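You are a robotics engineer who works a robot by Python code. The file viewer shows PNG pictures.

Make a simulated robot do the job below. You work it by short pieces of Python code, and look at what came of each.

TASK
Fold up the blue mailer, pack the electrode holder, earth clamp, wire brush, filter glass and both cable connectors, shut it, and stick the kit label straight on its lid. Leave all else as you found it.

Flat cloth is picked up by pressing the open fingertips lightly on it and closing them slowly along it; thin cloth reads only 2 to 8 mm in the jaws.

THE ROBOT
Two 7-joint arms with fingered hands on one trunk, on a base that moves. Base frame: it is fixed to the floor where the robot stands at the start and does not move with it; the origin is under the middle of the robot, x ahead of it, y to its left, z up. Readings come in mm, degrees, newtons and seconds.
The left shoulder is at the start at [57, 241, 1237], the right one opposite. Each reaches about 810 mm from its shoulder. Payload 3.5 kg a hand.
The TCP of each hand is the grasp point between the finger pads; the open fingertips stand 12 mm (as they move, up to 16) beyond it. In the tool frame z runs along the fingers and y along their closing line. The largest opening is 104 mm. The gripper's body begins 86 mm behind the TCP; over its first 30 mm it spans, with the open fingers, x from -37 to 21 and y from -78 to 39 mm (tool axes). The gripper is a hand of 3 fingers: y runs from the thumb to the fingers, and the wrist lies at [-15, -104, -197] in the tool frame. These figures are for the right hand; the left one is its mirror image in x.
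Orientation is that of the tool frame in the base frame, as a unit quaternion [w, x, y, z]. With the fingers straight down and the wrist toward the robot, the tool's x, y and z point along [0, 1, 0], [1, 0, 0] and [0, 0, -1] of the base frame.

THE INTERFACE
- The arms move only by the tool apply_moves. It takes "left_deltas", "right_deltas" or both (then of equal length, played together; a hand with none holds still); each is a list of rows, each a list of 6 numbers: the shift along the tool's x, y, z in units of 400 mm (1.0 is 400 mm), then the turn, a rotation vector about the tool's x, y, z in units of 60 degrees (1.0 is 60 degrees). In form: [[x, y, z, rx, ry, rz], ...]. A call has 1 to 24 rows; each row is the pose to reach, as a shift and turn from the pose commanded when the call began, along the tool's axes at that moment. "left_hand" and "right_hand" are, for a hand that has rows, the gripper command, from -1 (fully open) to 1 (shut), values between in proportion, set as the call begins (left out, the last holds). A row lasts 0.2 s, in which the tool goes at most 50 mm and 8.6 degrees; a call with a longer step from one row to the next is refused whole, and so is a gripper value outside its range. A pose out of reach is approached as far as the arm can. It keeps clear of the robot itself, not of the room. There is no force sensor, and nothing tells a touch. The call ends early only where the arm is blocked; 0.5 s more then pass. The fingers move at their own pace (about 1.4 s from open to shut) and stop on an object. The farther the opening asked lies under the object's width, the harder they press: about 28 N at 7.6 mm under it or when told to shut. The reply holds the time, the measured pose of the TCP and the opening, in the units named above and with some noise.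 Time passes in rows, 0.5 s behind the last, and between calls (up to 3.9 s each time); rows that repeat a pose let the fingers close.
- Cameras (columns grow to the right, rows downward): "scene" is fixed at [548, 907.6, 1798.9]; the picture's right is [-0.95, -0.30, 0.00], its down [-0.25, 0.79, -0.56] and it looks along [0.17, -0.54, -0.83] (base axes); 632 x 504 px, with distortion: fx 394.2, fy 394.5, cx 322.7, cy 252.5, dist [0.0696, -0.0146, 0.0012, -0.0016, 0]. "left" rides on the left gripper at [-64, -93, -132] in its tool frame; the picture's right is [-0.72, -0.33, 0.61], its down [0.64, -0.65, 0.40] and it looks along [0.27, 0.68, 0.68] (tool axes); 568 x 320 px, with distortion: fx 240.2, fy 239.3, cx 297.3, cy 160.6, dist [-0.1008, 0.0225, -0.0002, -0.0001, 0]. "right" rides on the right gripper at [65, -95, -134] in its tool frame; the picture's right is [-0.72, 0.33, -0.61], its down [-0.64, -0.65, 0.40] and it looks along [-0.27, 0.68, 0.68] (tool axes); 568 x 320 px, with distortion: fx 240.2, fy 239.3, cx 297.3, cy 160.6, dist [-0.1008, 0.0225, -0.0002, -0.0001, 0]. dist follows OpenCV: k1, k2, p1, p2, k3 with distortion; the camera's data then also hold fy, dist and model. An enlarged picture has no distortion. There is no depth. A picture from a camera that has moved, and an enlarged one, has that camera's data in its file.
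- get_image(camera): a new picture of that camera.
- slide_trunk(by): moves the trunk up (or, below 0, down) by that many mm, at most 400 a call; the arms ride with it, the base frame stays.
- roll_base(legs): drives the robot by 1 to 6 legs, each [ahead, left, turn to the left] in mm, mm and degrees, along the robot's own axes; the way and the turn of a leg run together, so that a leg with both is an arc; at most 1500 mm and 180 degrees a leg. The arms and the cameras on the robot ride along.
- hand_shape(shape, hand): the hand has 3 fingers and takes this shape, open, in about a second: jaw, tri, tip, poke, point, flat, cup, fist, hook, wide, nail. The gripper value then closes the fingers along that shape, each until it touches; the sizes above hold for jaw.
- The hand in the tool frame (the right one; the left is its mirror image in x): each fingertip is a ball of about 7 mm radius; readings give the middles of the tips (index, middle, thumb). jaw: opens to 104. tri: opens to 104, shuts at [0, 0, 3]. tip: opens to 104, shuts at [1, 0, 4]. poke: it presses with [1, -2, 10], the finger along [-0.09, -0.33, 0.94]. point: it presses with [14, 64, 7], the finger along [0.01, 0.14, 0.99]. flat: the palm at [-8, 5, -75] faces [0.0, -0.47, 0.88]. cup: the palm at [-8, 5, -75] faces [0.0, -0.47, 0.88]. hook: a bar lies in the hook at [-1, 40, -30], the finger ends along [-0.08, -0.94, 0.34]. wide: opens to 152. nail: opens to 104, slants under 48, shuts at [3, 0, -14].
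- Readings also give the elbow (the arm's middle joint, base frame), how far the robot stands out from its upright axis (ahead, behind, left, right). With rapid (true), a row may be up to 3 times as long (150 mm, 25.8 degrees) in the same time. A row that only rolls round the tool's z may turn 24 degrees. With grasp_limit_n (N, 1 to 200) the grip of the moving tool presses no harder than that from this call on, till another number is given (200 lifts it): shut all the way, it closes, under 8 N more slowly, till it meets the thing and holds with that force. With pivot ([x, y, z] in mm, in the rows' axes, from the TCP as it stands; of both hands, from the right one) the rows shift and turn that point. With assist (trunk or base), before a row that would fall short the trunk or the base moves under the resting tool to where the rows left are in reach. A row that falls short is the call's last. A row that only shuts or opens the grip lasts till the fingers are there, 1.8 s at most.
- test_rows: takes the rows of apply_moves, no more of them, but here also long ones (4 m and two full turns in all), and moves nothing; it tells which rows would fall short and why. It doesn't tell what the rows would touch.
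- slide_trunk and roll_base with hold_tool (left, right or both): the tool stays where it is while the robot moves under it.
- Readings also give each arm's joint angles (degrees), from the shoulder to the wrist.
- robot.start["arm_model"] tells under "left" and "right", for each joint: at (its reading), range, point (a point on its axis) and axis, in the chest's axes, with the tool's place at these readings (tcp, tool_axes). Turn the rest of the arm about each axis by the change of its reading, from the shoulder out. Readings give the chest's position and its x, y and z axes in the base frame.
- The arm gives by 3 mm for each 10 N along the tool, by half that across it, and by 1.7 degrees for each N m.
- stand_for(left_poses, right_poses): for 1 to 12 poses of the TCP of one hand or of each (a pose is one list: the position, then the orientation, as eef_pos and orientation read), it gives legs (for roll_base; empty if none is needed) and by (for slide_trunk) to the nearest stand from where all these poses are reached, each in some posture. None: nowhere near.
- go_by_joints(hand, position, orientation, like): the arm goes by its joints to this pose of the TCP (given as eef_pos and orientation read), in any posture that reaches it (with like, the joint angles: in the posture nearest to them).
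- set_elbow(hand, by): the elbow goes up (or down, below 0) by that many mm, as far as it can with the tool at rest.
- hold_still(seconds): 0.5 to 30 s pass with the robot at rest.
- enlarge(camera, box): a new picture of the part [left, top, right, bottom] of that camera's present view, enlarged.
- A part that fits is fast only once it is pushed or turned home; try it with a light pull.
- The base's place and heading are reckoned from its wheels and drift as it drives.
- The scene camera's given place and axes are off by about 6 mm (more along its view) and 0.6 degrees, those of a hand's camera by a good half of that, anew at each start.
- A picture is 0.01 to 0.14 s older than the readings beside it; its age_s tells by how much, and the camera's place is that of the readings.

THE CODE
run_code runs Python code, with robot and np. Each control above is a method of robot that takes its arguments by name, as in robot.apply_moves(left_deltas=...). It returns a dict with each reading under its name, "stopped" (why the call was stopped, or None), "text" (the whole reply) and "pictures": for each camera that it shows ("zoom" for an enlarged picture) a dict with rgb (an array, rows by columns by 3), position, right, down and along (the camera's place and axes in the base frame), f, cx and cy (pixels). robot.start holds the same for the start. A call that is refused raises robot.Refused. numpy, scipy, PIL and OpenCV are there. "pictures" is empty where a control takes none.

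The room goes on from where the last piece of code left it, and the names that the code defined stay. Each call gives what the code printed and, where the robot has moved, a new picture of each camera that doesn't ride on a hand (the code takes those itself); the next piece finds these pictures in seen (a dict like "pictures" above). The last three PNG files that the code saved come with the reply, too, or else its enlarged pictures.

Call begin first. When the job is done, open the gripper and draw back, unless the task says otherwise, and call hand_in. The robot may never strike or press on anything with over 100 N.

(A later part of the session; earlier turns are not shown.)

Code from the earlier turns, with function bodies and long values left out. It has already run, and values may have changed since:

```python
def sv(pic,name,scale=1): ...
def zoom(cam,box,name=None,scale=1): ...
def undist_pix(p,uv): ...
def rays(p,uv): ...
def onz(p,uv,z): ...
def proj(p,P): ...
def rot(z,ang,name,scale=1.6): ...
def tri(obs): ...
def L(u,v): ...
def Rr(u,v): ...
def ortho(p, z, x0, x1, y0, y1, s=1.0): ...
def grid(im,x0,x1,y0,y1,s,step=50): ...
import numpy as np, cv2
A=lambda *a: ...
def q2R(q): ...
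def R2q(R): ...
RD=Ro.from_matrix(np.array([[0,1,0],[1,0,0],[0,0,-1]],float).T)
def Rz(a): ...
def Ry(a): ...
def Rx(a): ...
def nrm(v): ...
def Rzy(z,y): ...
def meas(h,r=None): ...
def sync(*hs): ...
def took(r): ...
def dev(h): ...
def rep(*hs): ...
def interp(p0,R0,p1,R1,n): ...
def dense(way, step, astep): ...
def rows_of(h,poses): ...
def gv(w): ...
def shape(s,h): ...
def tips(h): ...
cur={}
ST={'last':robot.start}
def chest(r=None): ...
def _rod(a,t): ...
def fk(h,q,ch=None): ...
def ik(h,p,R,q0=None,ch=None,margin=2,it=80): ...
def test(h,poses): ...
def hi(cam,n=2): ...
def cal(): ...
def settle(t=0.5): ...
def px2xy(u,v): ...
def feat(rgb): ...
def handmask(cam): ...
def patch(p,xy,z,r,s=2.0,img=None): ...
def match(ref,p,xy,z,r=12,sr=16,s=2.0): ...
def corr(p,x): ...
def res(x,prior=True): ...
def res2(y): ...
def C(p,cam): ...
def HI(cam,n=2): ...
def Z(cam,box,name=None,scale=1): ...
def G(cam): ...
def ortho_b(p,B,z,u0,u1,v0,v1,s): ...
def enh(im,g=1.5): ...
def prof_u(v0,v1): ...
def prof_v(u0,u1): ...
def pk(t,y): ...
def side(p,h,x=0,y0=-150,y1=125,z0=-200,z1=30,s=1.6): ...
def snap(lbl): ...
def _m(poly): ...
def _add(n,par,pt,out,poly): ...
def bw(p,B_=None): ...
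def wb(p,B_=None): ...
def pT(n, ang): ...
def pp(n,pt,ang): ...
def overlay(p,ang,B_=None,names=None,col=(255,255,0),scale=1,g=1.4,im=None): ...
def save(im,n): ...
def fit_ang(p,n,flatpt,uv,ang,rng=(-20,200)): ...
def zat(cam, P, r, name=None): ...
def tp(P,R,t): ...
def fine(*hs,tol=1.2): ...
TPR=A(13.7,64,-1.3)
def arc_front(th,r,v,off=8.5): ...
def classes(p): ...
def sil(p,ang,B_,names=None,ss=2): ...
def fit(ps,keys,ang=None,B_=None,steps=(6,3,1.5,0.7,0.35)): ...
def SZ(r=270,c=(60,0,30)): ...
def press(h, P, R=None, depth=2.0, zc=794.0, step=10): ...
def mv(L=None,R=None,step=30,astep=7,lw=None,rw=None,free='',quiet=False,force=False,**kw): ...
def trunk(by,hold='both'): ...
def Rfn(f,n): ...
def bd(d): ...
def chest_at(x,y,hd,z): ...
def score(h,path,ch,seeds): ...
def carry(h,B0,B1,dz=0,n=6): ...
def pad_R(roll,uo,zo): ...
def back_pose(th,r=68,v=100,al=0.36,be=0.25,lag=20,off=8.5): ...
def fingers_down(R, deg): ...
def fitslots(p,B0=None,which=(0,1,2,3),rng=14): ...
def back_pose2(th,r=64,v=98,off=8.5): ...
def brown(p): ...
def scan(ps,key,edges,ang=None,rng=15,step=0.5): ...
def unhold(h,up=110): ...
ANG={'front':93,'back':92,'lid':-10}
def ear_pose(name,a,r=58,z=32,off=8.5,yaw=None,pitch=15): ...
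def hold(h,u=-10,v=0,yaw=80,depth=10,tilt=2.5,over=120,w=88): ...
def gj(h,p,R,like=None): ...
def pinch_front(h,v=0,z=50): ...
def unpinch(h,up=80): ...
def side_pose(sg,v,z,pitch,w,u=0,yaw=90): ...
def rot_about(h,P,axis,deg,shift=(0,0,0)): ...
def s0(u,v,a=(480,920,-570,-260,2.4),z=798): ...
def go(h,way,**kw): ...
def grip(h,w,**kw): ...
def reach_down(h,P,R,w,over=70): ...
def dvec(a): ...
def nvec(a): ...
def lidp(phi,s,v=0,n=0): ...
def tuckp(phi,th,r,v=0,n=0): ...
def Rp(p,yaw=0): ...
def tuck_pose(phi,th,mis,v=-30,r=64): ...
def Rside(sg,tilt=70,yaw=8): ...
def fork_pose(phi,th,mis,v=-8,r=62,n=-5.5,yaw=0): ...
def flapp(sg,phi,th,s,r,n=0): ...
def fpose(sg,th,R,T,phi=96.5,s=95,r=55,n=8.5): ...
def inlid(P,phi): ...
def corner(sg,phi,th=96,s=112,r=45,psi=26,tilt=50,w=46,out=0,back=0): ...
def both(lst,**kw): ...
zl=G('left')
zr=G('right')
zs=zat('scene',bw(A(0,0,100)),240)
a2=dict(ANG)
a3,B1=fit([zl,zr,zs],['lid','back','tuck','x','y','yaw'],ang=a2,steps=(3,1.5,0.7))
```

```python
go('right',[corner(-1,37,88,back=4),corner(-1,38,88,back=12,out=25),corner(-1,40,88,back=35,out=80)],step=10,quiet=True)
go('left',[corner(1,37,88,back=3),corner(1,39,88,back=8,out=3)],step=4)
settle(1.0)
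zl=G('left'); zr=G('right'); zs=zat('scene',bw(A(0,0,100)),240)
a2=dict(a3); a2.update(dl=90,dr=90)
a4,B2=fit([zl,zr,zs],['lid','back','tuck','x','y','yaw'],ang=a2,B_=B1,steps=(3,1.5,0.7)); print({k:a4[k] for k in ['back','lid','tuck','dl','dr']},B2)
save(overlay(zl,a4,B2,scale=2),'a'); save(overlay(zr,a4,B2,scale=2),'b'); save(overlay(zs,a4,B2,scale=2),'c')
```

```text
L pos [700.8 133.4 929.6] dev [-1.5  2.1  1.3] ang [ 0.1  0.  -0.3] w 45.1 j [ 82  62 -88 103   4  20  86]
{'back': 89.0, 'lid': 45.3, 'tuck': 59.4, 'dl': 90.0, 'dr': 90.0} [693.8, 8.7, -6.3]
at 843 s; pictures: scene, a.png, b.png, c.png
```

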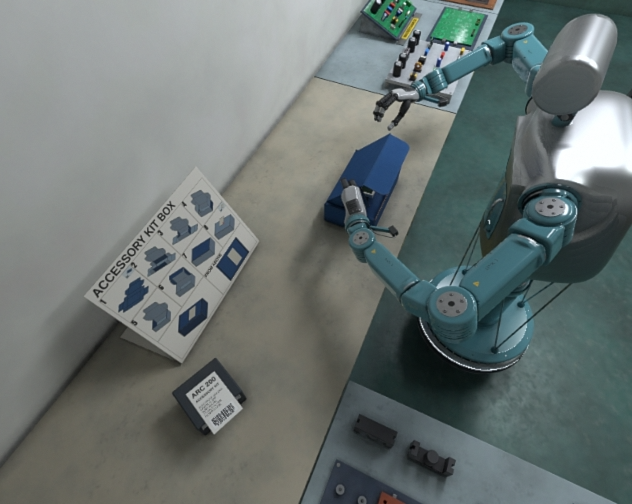

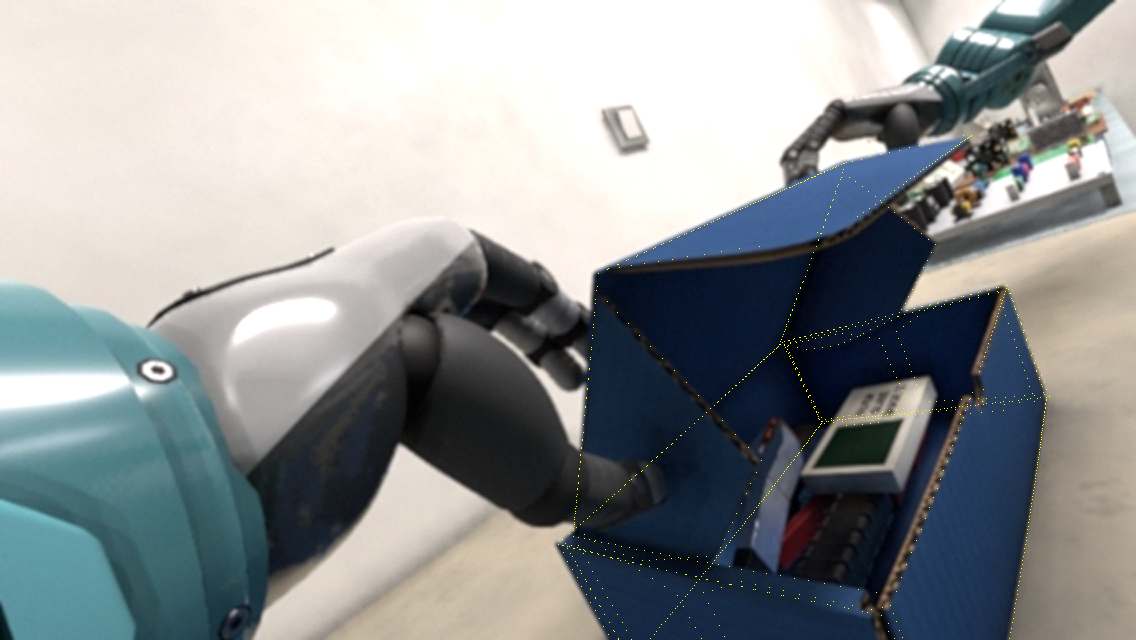

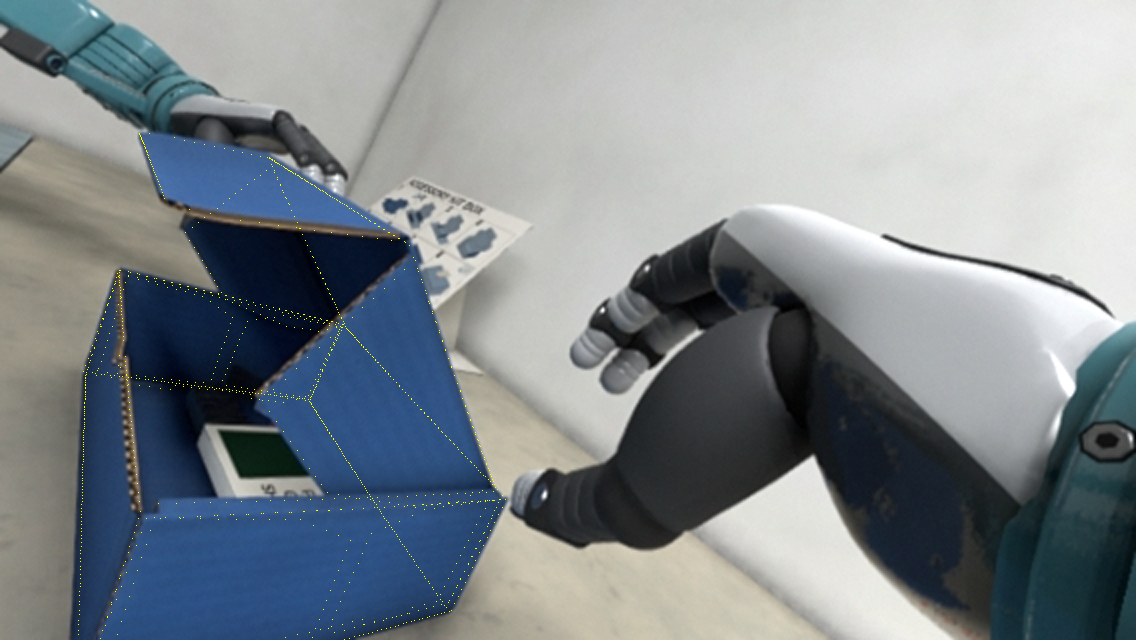

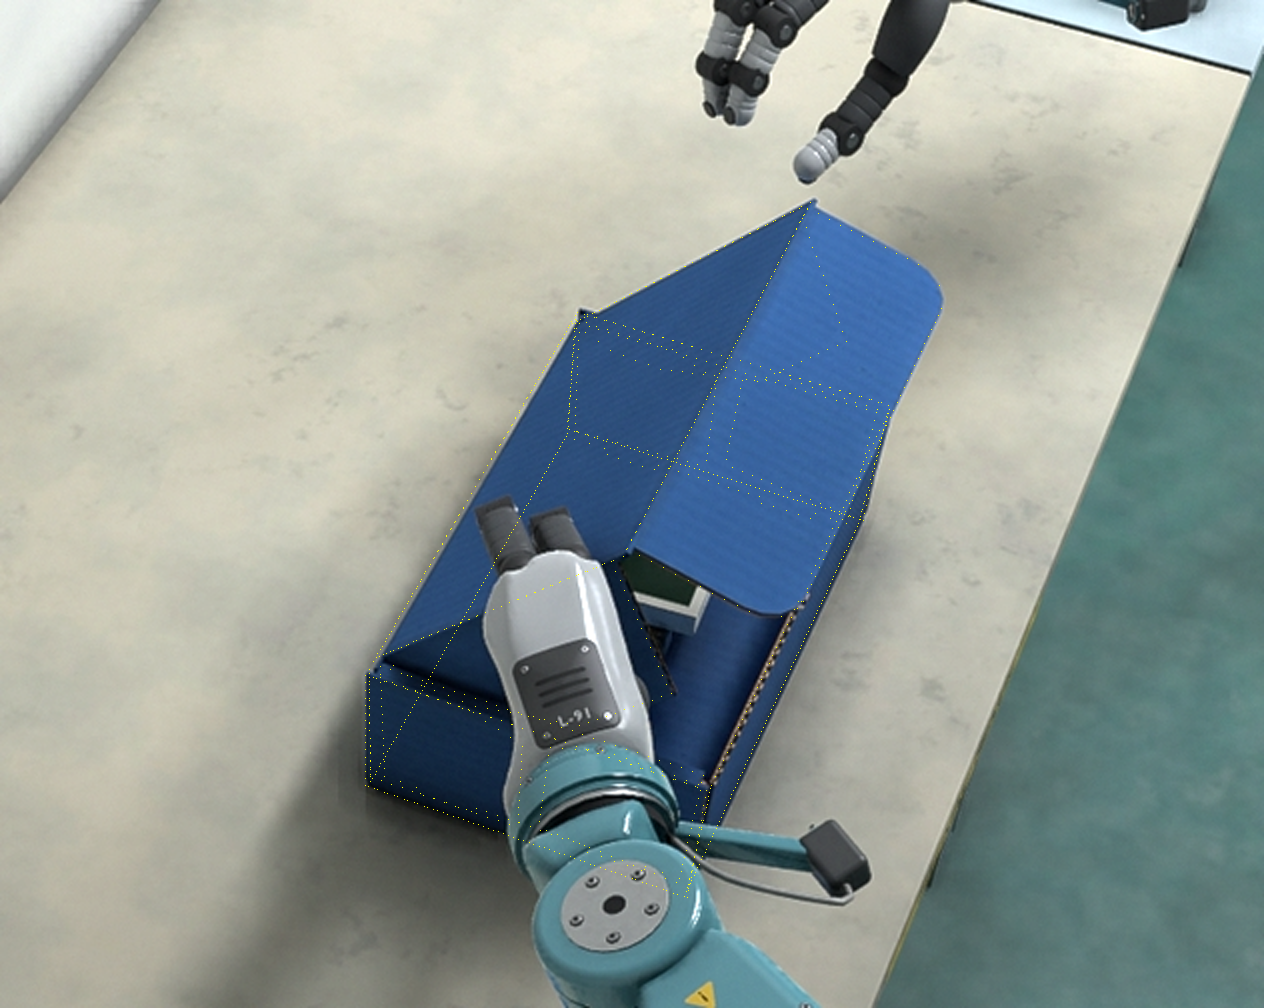

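```python
B=[694.3,8.2,-6.3]; HH=np.array([82.8,0,82.9]); ANG.update(back=89,lid=45,tuck=60,dl=90,dr=90)
def lidhold(phi,psi=55,s=118,v=98,tilt=50,n=8.5,rot=None):
    R=Rz(B[2])*Ry(-52 if rot is None else rot)*Rz(-psi)*Rx(-tilt)*RD
    return tp(bw(lidp(phi,s,v,n)),R,A(-6,30,4))
print(inlid(tips('left')[0],45),inlid(tips('left')[1],45),inlid(tips('left')[2],45))
seq=[lidhold(44,30),lidhold(40,42),lidhold(36,55),lidhold(32),lidhold(20),lidhold(12)]
for q,ph in zip(seq,(44,40,36,32,20,12)):
    print(ph,'mid',inlid(q[0]+q[1].apply([11,30,4]),ph),'thumb',wb(q[0]+q[1].apply([0,-31,3])),'wrist',q[0]+q[1].apply([15,-104,-197]))
print(test('left',seq))
RT=Rside(-1,58,20)
def tpush(phi,th,r=44,v=-25,n=8.5): return tp(bw(tuckp(phi,th,r,v,n)),RT,TPR)
seq2=[tpush(32,55,n=45,v=-120),tpush(32,55,n=25),tpush(32,60),tpush(32,80),tpush(32,105),tpush(20,101)]
for q in seq2: print('wrist',q[0]+q[1].apply([-15,-104,-197]),'knuckle',wb(q[0]+q[1].apply([-25,10,-25])))
print(test('right',seq2))
```

```text
[115.3 105.6   7.4] [103.6 115.8  13.5] [105.3 137.4 -43.8]
44 mid [105.6 107.5  15.3] thumb [-24.2 132.5 128.7] wrist [623.8 327.9 995.2]
40 mid [105.2 106.1  16.3] thumb [-25.  142.3 129.5] wrist [ 645.5  327.6 1024.7]
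36 mid [104.7 104.3  17. ] thumb [-23.8 150.6 132.1] wrist [ 668.3  316.7 1056.3]
32 mid [104.1 104.3  16. ] thumb [-28.9 150.6 125.6] wrist [ 663.3  317.3 1049.8]
20 mid [102.8 104.3  13. ] thumb [-41.3 150.6 104.2] wrist [ 650.9  318.7 1028.4]
12 mid [102.4 104.3  10.8] thumb [-46.9 150.6  88.7] wrist [ 645.3  319.3 1012.9]
every row is in reach
left fingertips at the last pose, as now bent (base frame): [[674.0, 109.0, 896.0], [690.0, 113.0, 895.0], [664.0, 163.0, 869.0]]
wrist [ 340.1 -186.9 1051.2] knuckle [-175.4 -139.7  171.6]
wrist [ 358.3  -93.3 1032.8] knuckle [-167.6  -44.7  153.1]
wrist [ 365.7  -94.1 1013.8] knuckle [-160.2  -44.7  134.2]
wrist [372.7 -94.9 999.9] knuckle [-153.1  -44.7  120.3]
wrist [387.4 -96.5 987.4] knuckle [-138.3  -44.7  107.7]
wrist [378.5 -95.6 954.8] knuckle [-147.3  -44.7   75.2]
right hand would fall short: row 1, 2, 3, 4, 5, 6 (row 1: joint 4 at its end (1 is at the shoulder); short by 114.0 mm and 37.0 degrees; another posture of the arm reaches the last pose; with assist the robot looks for a place from which the rows are in reach)
right fingertips at the last pose, as now bent (base frame): [[578.0, 6.0, 863.0], [574.0, -2.0, 849.0], [522.0, 29.0, 859.0]]
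at 843 s; pictures: scene
```

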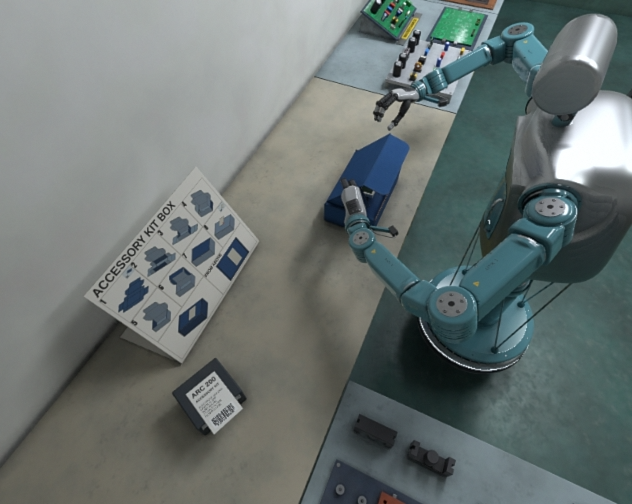

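```python
RT=Rz(B[2]+10)*Ry(38)*Rx(78)*RD
seq2=[tpush(32,55,n=45,v=-150),tpush(32,55,n=25),tpush(32,60),tpush(32,80),tpush(32,105),tpush(20,101)]
for q in seq2: print('wrist',q[0]+q[1].apply([-15,-104,-197]),'knuckle',wb(q[0]+q[1].apply([-25,10,-25])),'base',wb(q[0]+q[1].apply([14,55,-80])),'tip',wb(q[0]+q[1].apply(TPR)))
print(test('right',seq2))
```

```text
wrist [ 456.1 -333.8 1085.2] knuckle [-167.3 -191.7  199.1] base [ -94.3 -225.2  210.5] tip [-110.8 -150.   191.8]
wrist [ 477.6 -210.4 1066.8] knuckle [-159.4  -66.7  180.7] base [ -86.5 -100.2  192.1] tip [-103.   -25.   173.4]
wrist [ 485.  -211.2 1047.8] knuckle [-152.   -66.7  161.7] base [ -79.1 -100.2  173.1] tip [-95.6 -25.  154.4]
wrist [ 492.  -212.  1033.9] knuckle [-144.9  -66.7  147.9] base [ -72.  -100.2  159.2] tip [-88.5 -25.  140.6]
wrist [ 506.7 -213.6 1021.4] knuckle [-130.2  -66.7  135.3] base [ -57.2 -100.2  146.7] tip [-73.7 -25.  128. ]
wrist [ 497.8 -212.6  988.8] knuckle [-139.1  -66.7  102.7] base [ -66.2 -100.2  114.1] tip [-82.6 -25.   95.4]
right hand would fall short: row 1, 2 (row 1: joint 3, 7 at its end (1 is at the shoulder); short by 113.0 mm and 57.0 degrees; another posture of the arm reaches the last pose; with assist the robot looks for a place from which the rows are in reach)
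right fingertips at the last pose, as now bent (base frame): [[576.0, -8.0, 887.0], [566.0, -12.0, 873.0], [525.0, -14.0, 920.0]]
at 843 s; pictures: scene
```

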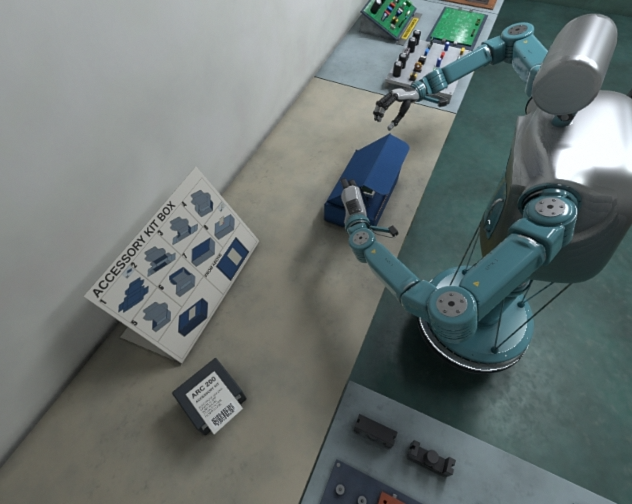

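```python
RT=Rz(B[2]+35)*Ry(-20)*RD
TH_=A(0,-59.8,2.1)
def tpush(phi,th,r=44,v=-45,n=8.5): return tp(bw(tuckp(phi,th,r,v,n)),RT,TH_)
p,R=cur['right']
pre=[(p+A(-10,-20,50),R),tpush(44,55,n=50,v=-130),tpush(40,55,n=35,v=-60)]
seq2=[tpush(32,55,n=22),tpush(32,60),tpush(32,80),tpush(32,105),tpush(20,101)]
print(test('right',pre+seq2))
go('left',[lidhold(42,32),lidhold(39,43),lidhold(36,55),lidhold(32)],step=6,astep=4)
go('right',pre,rw=104,quiet=True); sync('right')
go('right',seq2[0],step=15)
print(ST['last']['right_fingertips'])
zl=G('left'); zr=G('right'); zs=zat('scene',bw(A(0,0,100)),240)
a2=dict(ANG); a2.update(lid=58)
a4,B2=fit([zl,zr,zs],['lid','tuck','x','y','yaw'],ang=a2,steps=(3,1.5,0.7)); print({k:a4[k] for k in ['back','lid','tuck','dl','dr']},B2)
save(overlay(zl,a4,B2,scale=2),'a'); save(overlay(zr,a4,B2,scale=2),'b'); save(overlay(zs,a4,B2,scale=1),'c')
```

```text
every row is in reach
right fingertips at the last pose, as now bent (base frame): [[678.0, 17.0, 902.0], [686.0, 2.0, 902.0], [630.0, -15.0, 882.0]]
L pos [690.2 136.  923. ] dev [0.2 0.  0.7] ang [0.1 0.1 0. ] w 45.4 j [ 111   54 -114   96  -18   35  102]
R pos [638.    3.7 970.5] dev [ 1.2  2.4 -2.6] ang [-0.3  0.  -0. ] w 103.8 j [ 133   24 -118  129   38  -56  104]
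[[6.8, 59.6, 3.1], [-10.8, 58.9, 3.0], [-0.3, -59.2, 1.6]]
{'back': 89.0, 'lid': 56.5, 'tuck': 61.4, 'dl': 90.0, 'dr': 90.0} [692.1, 9.7, -6.51]
at 849 s; pictures: scene, a.png, b.png, c.png
```

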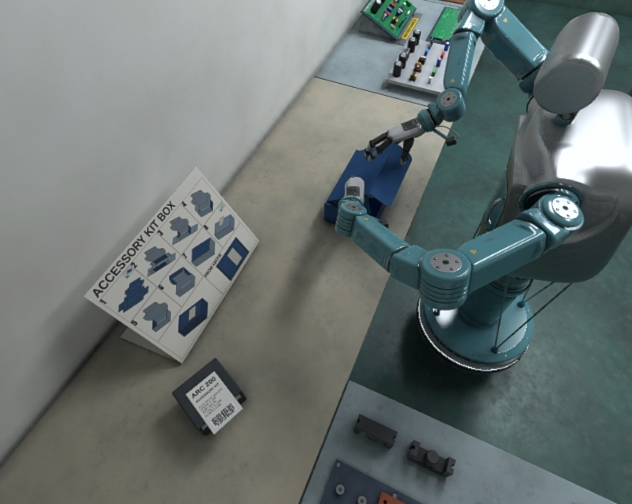

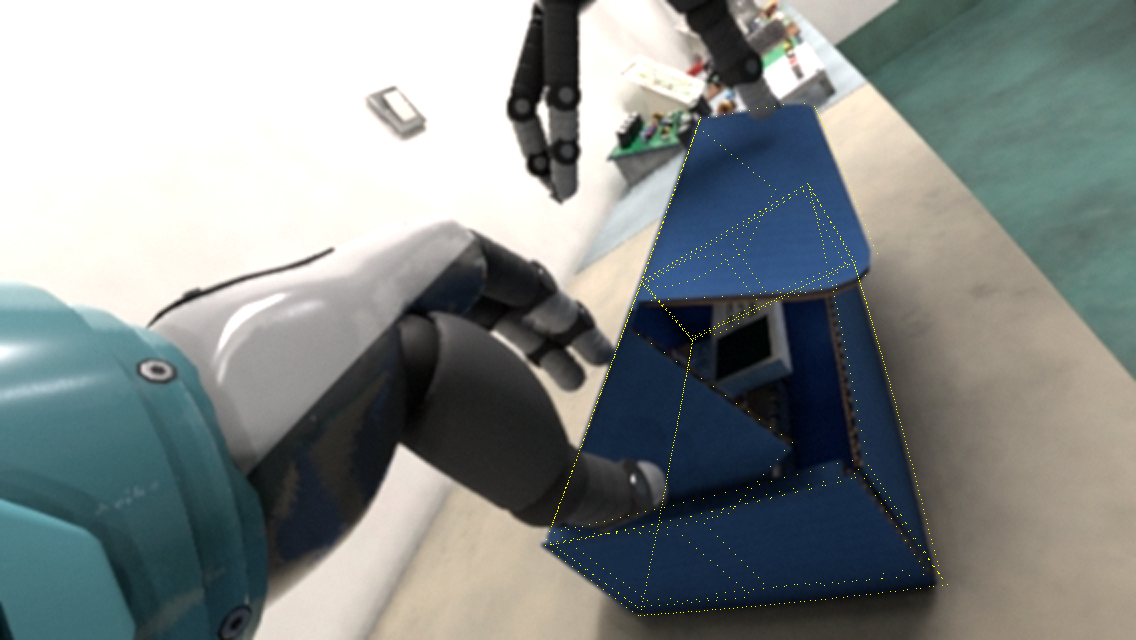

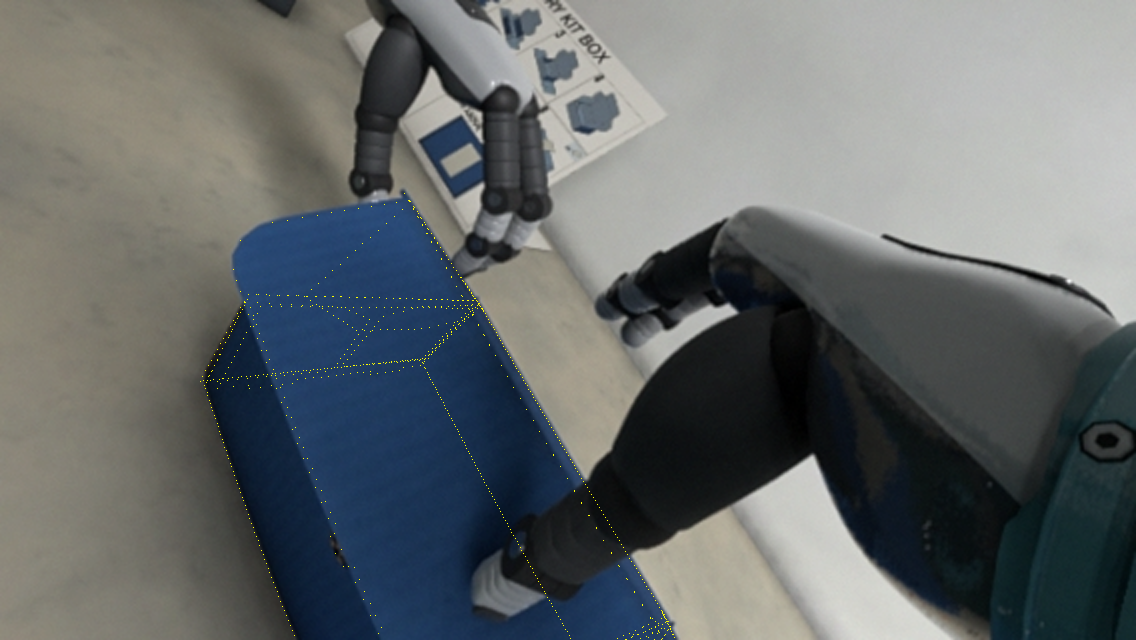

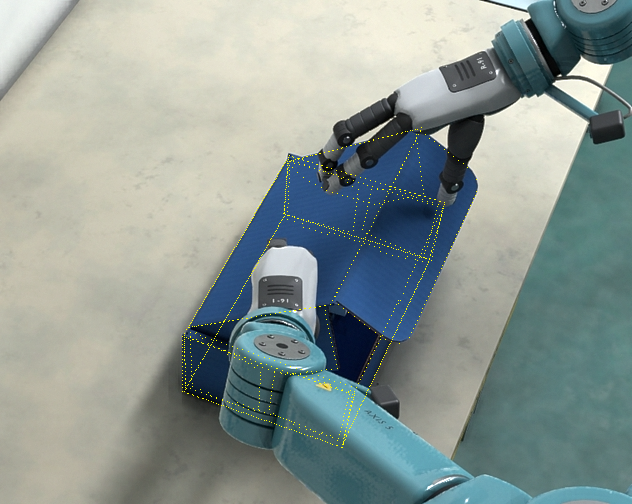

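```python
sync('right')
go('right',[tpush(34,62),tpush(34,75),tpush(34,90),tpush(33.5,100),tpush(33,107)],step=6)
zl=G('left'); zr=G('right'); zs=zat('scene',bw(A(0,0,100)),240)
a2=dict(ANG); a2.update(lid=58,tuck=105)
a4,B2=fit([zl,zr,zs],['lid','tuck'],ang=a2,steps=(3,1.5,0.7)); print({k:a4[k] for k in ['back','lid','tuck','dl','dr']},B2)
save(overlay(zl,a4,B2,scale=2,g=2),'a'); save(overlay(zr,a4,B2,scale=2,g=2),'b')
z=zat('left',bw(A(-75,80,95)),50); save(enh(z['rgb'],2.2),'c')
```

```text
R pos [665.8  -3.9 936.5] dev [-1.1 -1.9  4.1] ang [ 0.2  0.2 -0.1] w 101.9 j [ 129   24 -121  124   32  -52  103]
{'back': 89.0, 'lid': 58.8, 'tuck': 99.0, 'dl': 90.0, 'dr': 90.0} [694.3, 8.2, -6.3]
at 851 s; pictures: scene, a.png, b.png, c.png
```

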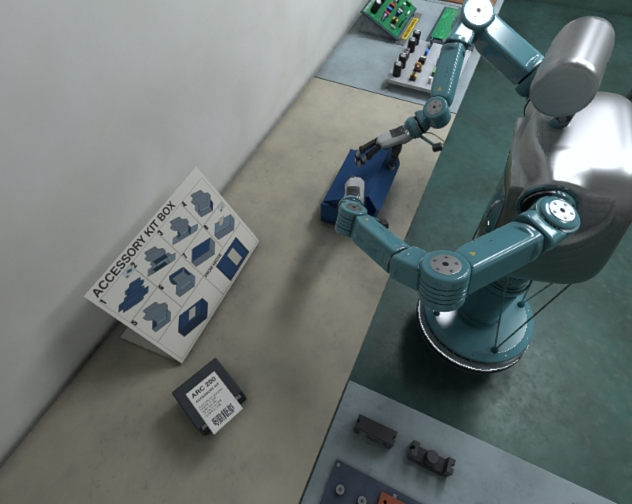

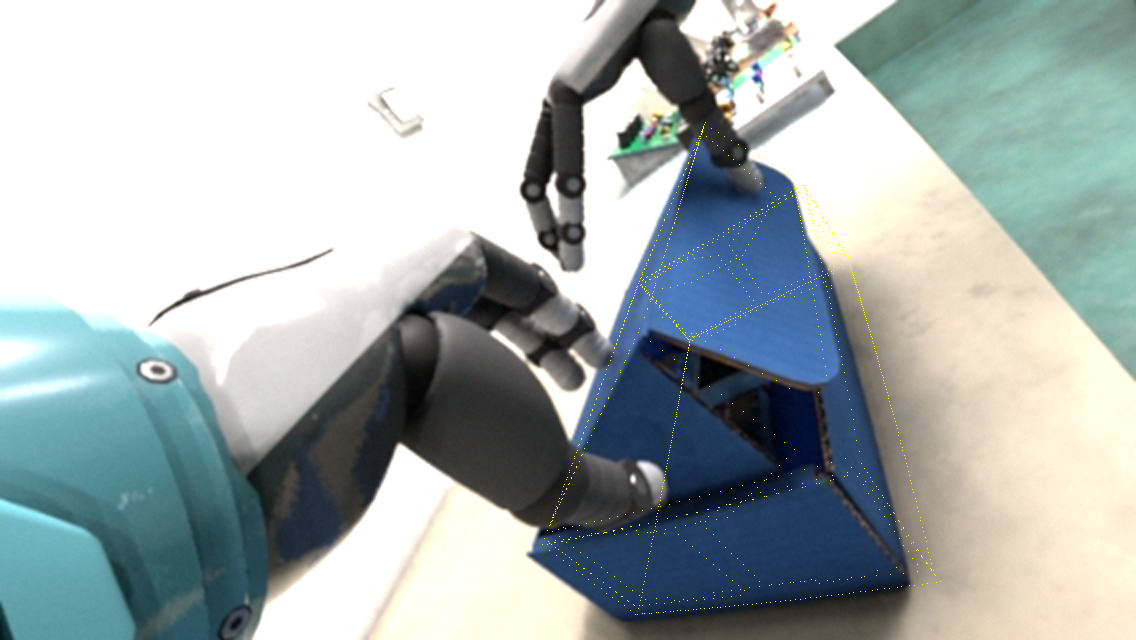

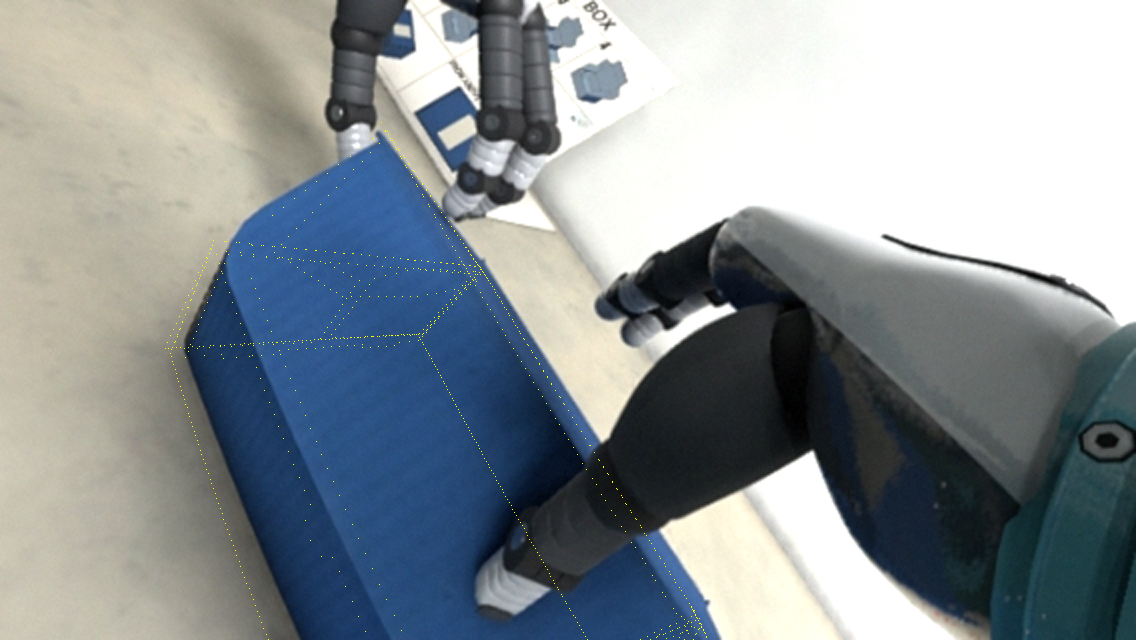

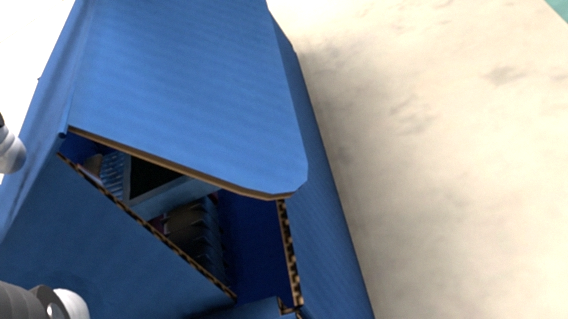

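```python
a2=dict(ANG); a2.update(lid=63,tuck=92,back=90,front=89)
a4,B2=fit([zl,zr,zs],['x','y','yaw','lid','tuck'],ang=a2,B_=[705,7,-6],steps=(3,1.5,0.7)); print({k:a4[k] for k in ['back','lid','tuck','dl','dr']},B2)
print(pp('tuck',A(398.5,0,0),a4), wb(tips('right')[2],B2), wb(tips('left')[0],B2))
save(overlay(zl,a4,B2,scale=2,g=2),'a'); save(overlay(zs,a4,B2,scale=2,g=1.5),'b');save(overlay(z,a4,B2,scale=2,g=2),'c')
```

```text
{'back': 90.0, 'lid': 60.0, 'tuck': 86.7, 'dl': 90.0, 'dr': 90.0} [706.5, 10.0, -4.65]
[-98.7   0.   99.4] [-84.7 -47.6 134.2] [-22.   96.9 152.8]
at 851 s; pictures: a.png, b.png, c.png
```

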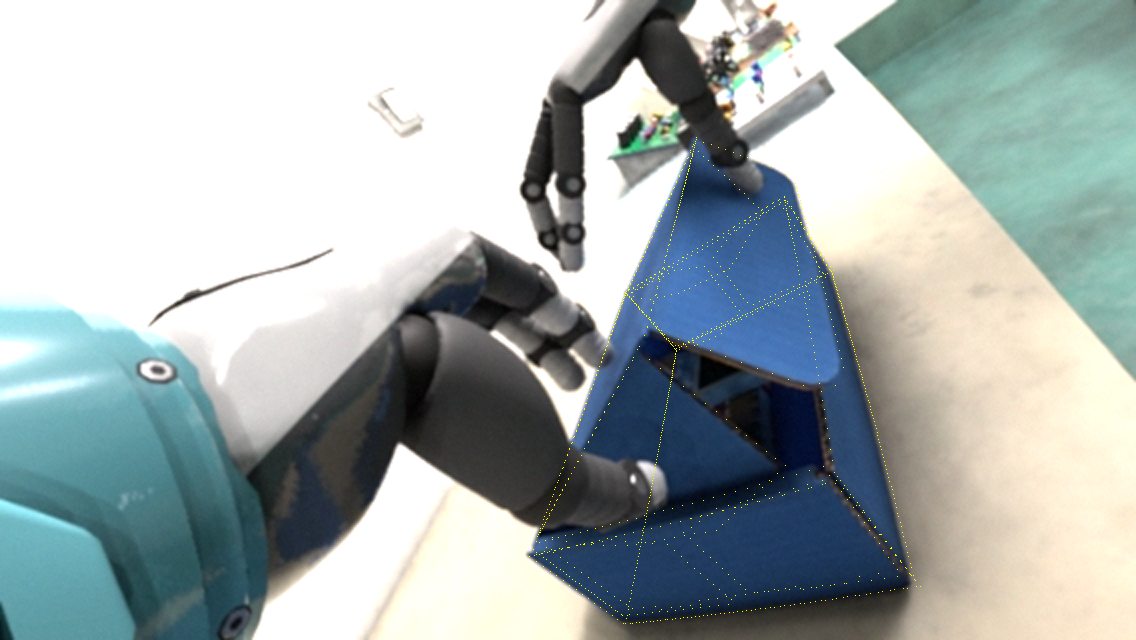

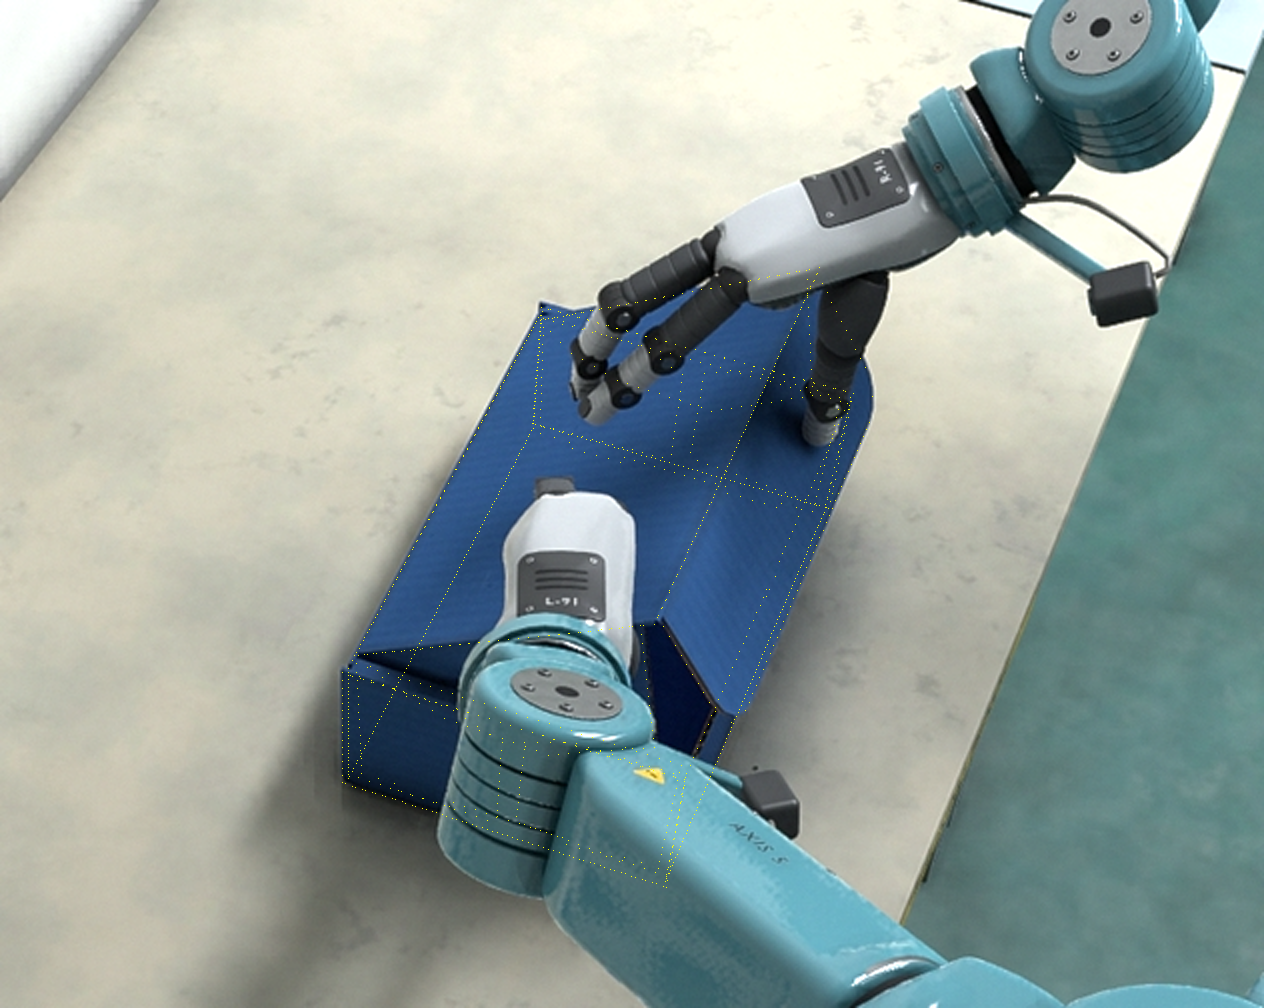

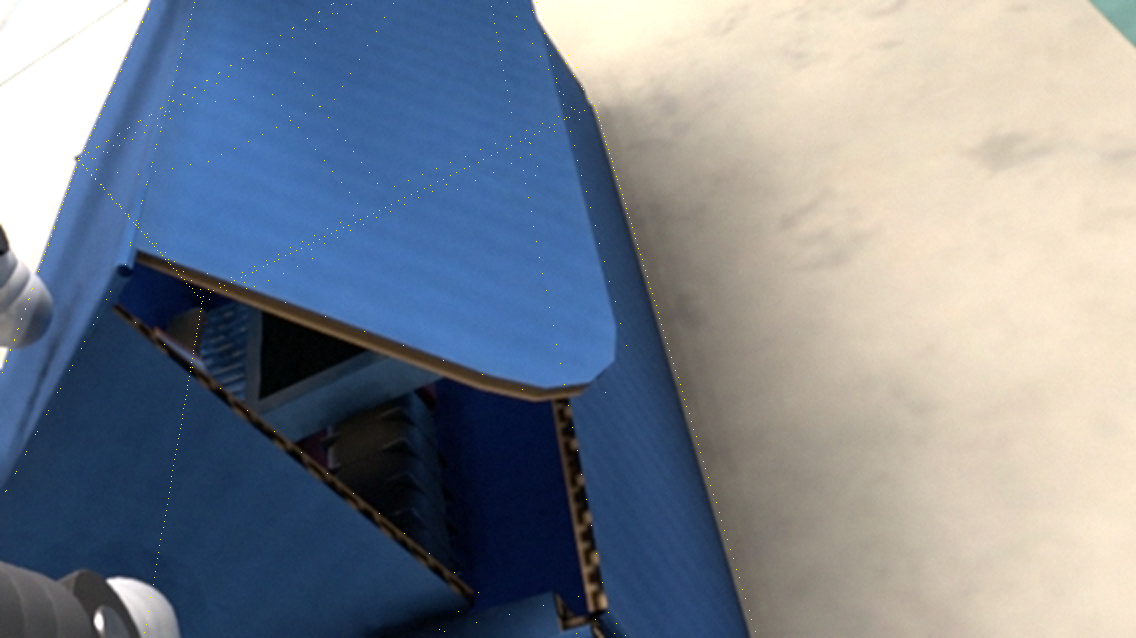

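```python
B=[706.5,10,-4.65]; HH=np.array([81.6,0,82.9]); ANG.update(back=90,front=89,lid=57)
sync('right')
go('right',[tpush(30,75,r=42),tpush(30,62,r=44),tpush(32,58,r=46,n=20)],step=8,quiet=True)
RT=Rz(B[2]+20)*Ry(-20)*RD
mv(L=lidhold(31),R=tpush(33,58,r=50,v=-10,n=22),step=10,astep=4); sync('right')
go('right',[tpush(33,62,r=49,v=-10),tpush(33,72,r=49,v=-10),tpush(33,82,r=49,v=-10)],step=6)
def stop_pose(du=0,dz=0,dv=0):
    R=Rz(B[2]-70)*RD
    return tp(bw(A(83+7+du,42+dv,62+dz)),R,A(-6,59,3))
seq=[lidhold(31,n=45),stop_pose(0,110,30),stop_pose(15,45,12),stop_pose(15,0,8),stop_pose(1)]
print(test('left',seq))
zl=G('left'); zr=G('right'); zs=zat('scene',bw(A(0,0,100)),240)
a2=dict(ANG); a2.update(lid=57,tuck=80)
a4,B2=fit([zl,zr,zs],['lid','tuck','x','y','yaw'],ang=a2,steps=(3,1.5,0.7)); print({k:a4[k] for k in ['back','lid','tuck','dl','dr']},B2)
print(pp('tuck',A(398.5,0,0),a4), wb(tips('right')[2],B2), wb(tips('left')[0],B2))
save(overlay(zl,a4,B2,scale=2),'a'); save(overlay(zr,a4,B2,scale=2),'b'); save(overlay(zs,a4,B2,scale=1),'c')
```

```text
L pos [695.4 138.8 921.9] dev [-0.8  1.   1.3] ang [ 0.2  0.2 -0.3] w 45.3 j [ 112   54 -114   96  -18   34  103]
R pos [653.   24.  968.9] dev [ 0.5  0.6 -2.3] ang [0.  0.3 0.1] w 101.9 j [ 133   13 -114  123   46  -69  112]
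R pos [667.1  21.2 943.1] dev [-1.4 -0.9  2.1] ang [ 0.1 -0.   0.2] w 101.9 j [ 129   13 -118  121   40  -68  113]
every row is in reach
left fingertips at the last pose, as now bent (base frame): [[792.0, 72.0, 841.0], [809.0, 77.0, 841.0], [782.0, 133.0, 842.0]]
{'back': 90.0, 'lid': 58.5, 'tuck': 77.8, 'dl': 90.0, 'dr': 90.0} [707.2, 8.5, -4.65]
[-107.3    0.   111.5] [-94.6  -9.  141.4] [-16.9 101.1 152.2]
at 856 s; pictures: scene, a.png, b.png, c.png
```

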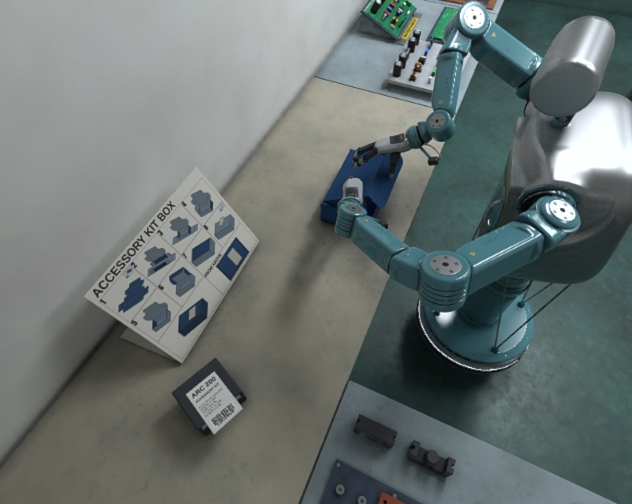

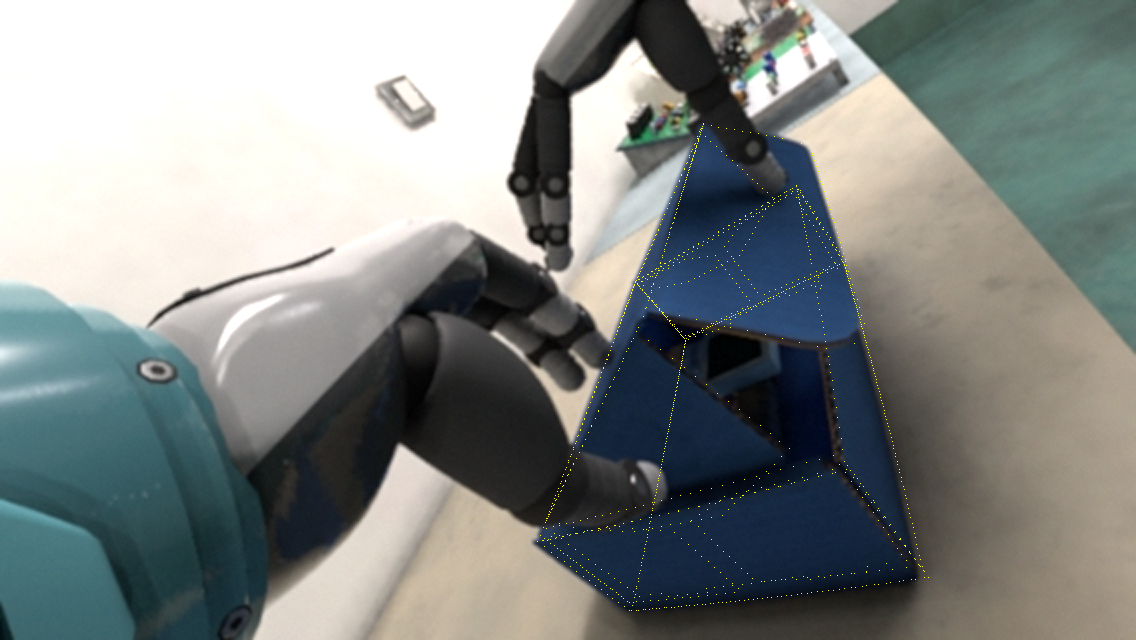

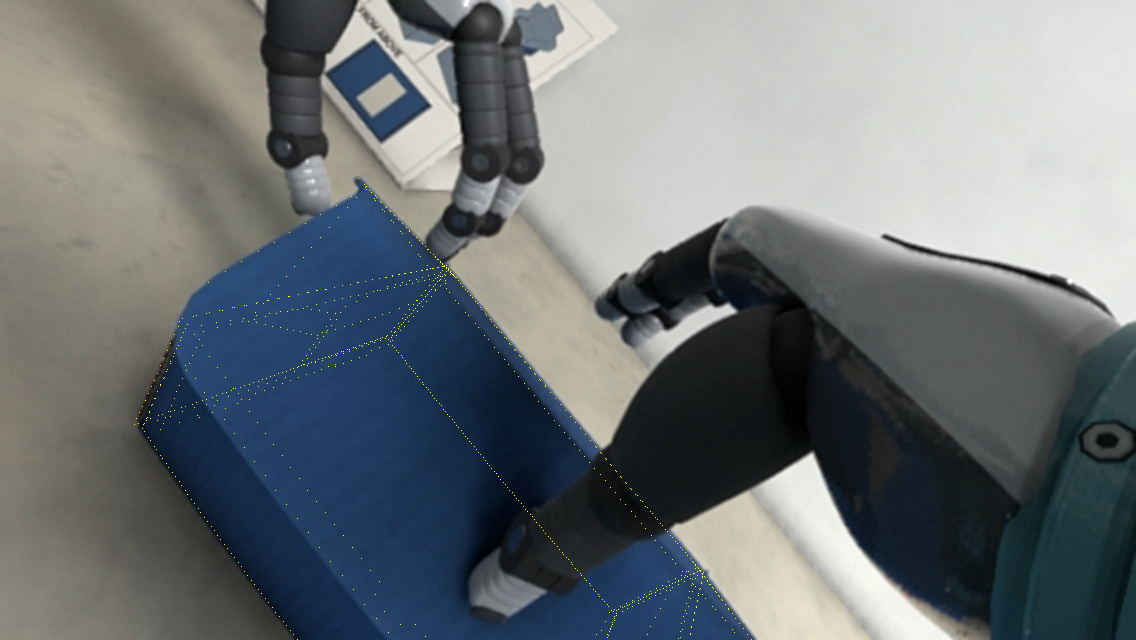

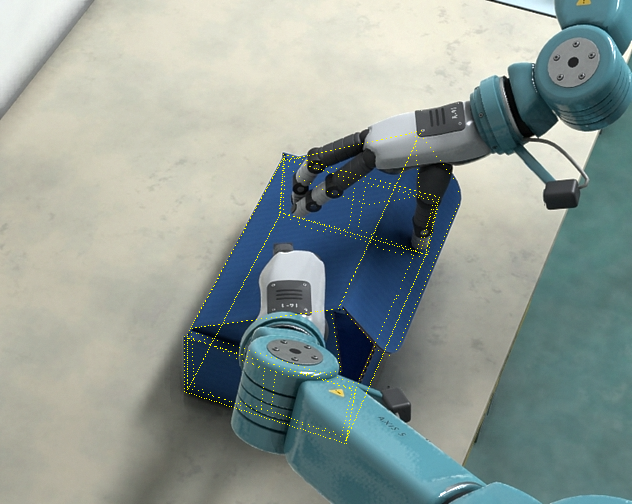

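```python
B=[707.5,9,-4.65]
go('left',lidhold(31,n=24,v=104),step=6,quiet=True)
zl=G('left'); zr=G('right')
a5,_=fit([zl,zr],['lid','tuck'],ang=a4,steps=(3,1.5,0.7)); print(a5['lid'],a5['tuck'])
if a5['lid']>52:
    go('left',[lidhold(31,n=45,v=125),stop_pose(0,110,40),stop_pose(15,45,12)],lw=104,quiet=True); sync('left')
    go('left',[stop_pose(14,0,6),stop_pose(3)],step=10)
zl=G('left'); zr=G('right'); zs=zat('scene',bw(A(0,0,100)),240)
a5,B2=fit([zl,zr,zs],['lid','tuck','x','y','yaw'],ang=a5,steps=(3,1.5,0.7)); print({k:a5[k] for k in ['back','lid','tuck','dl','dr']},B2)
print(pp('tuck',A(398.5,0,0),a5), wb(tips('right')[2],B2), wb(tips('left')[0],B2))
save(overlay(zl,a5,B2,scale=2),'a'); save(overlay(zr,a5,B2,scale=2),'b'); save(overlay(zs,a5,B2,scale=1),'c')
```

```text
59.2 77.1
L pos [793.  100.9 846.1] dev [-0.8 -0.9  1.1] ang [ 0.2 -0.1 -0.1] w 96.4 j [ 111   19 -123   56  -30   48  116]
{'back': 90.0, 'lid': 59.2, 'tuck': 74.8, 'dl': 90.0, 'dr': 90.0} [706.8, 9.0, -4.65]
[-110.5    0.   112. ] [-97.8 -13.8 142.6] [92.3 40.3 63.7]
at 863 s; pictures: scene, a.png, b.png, c.png
```

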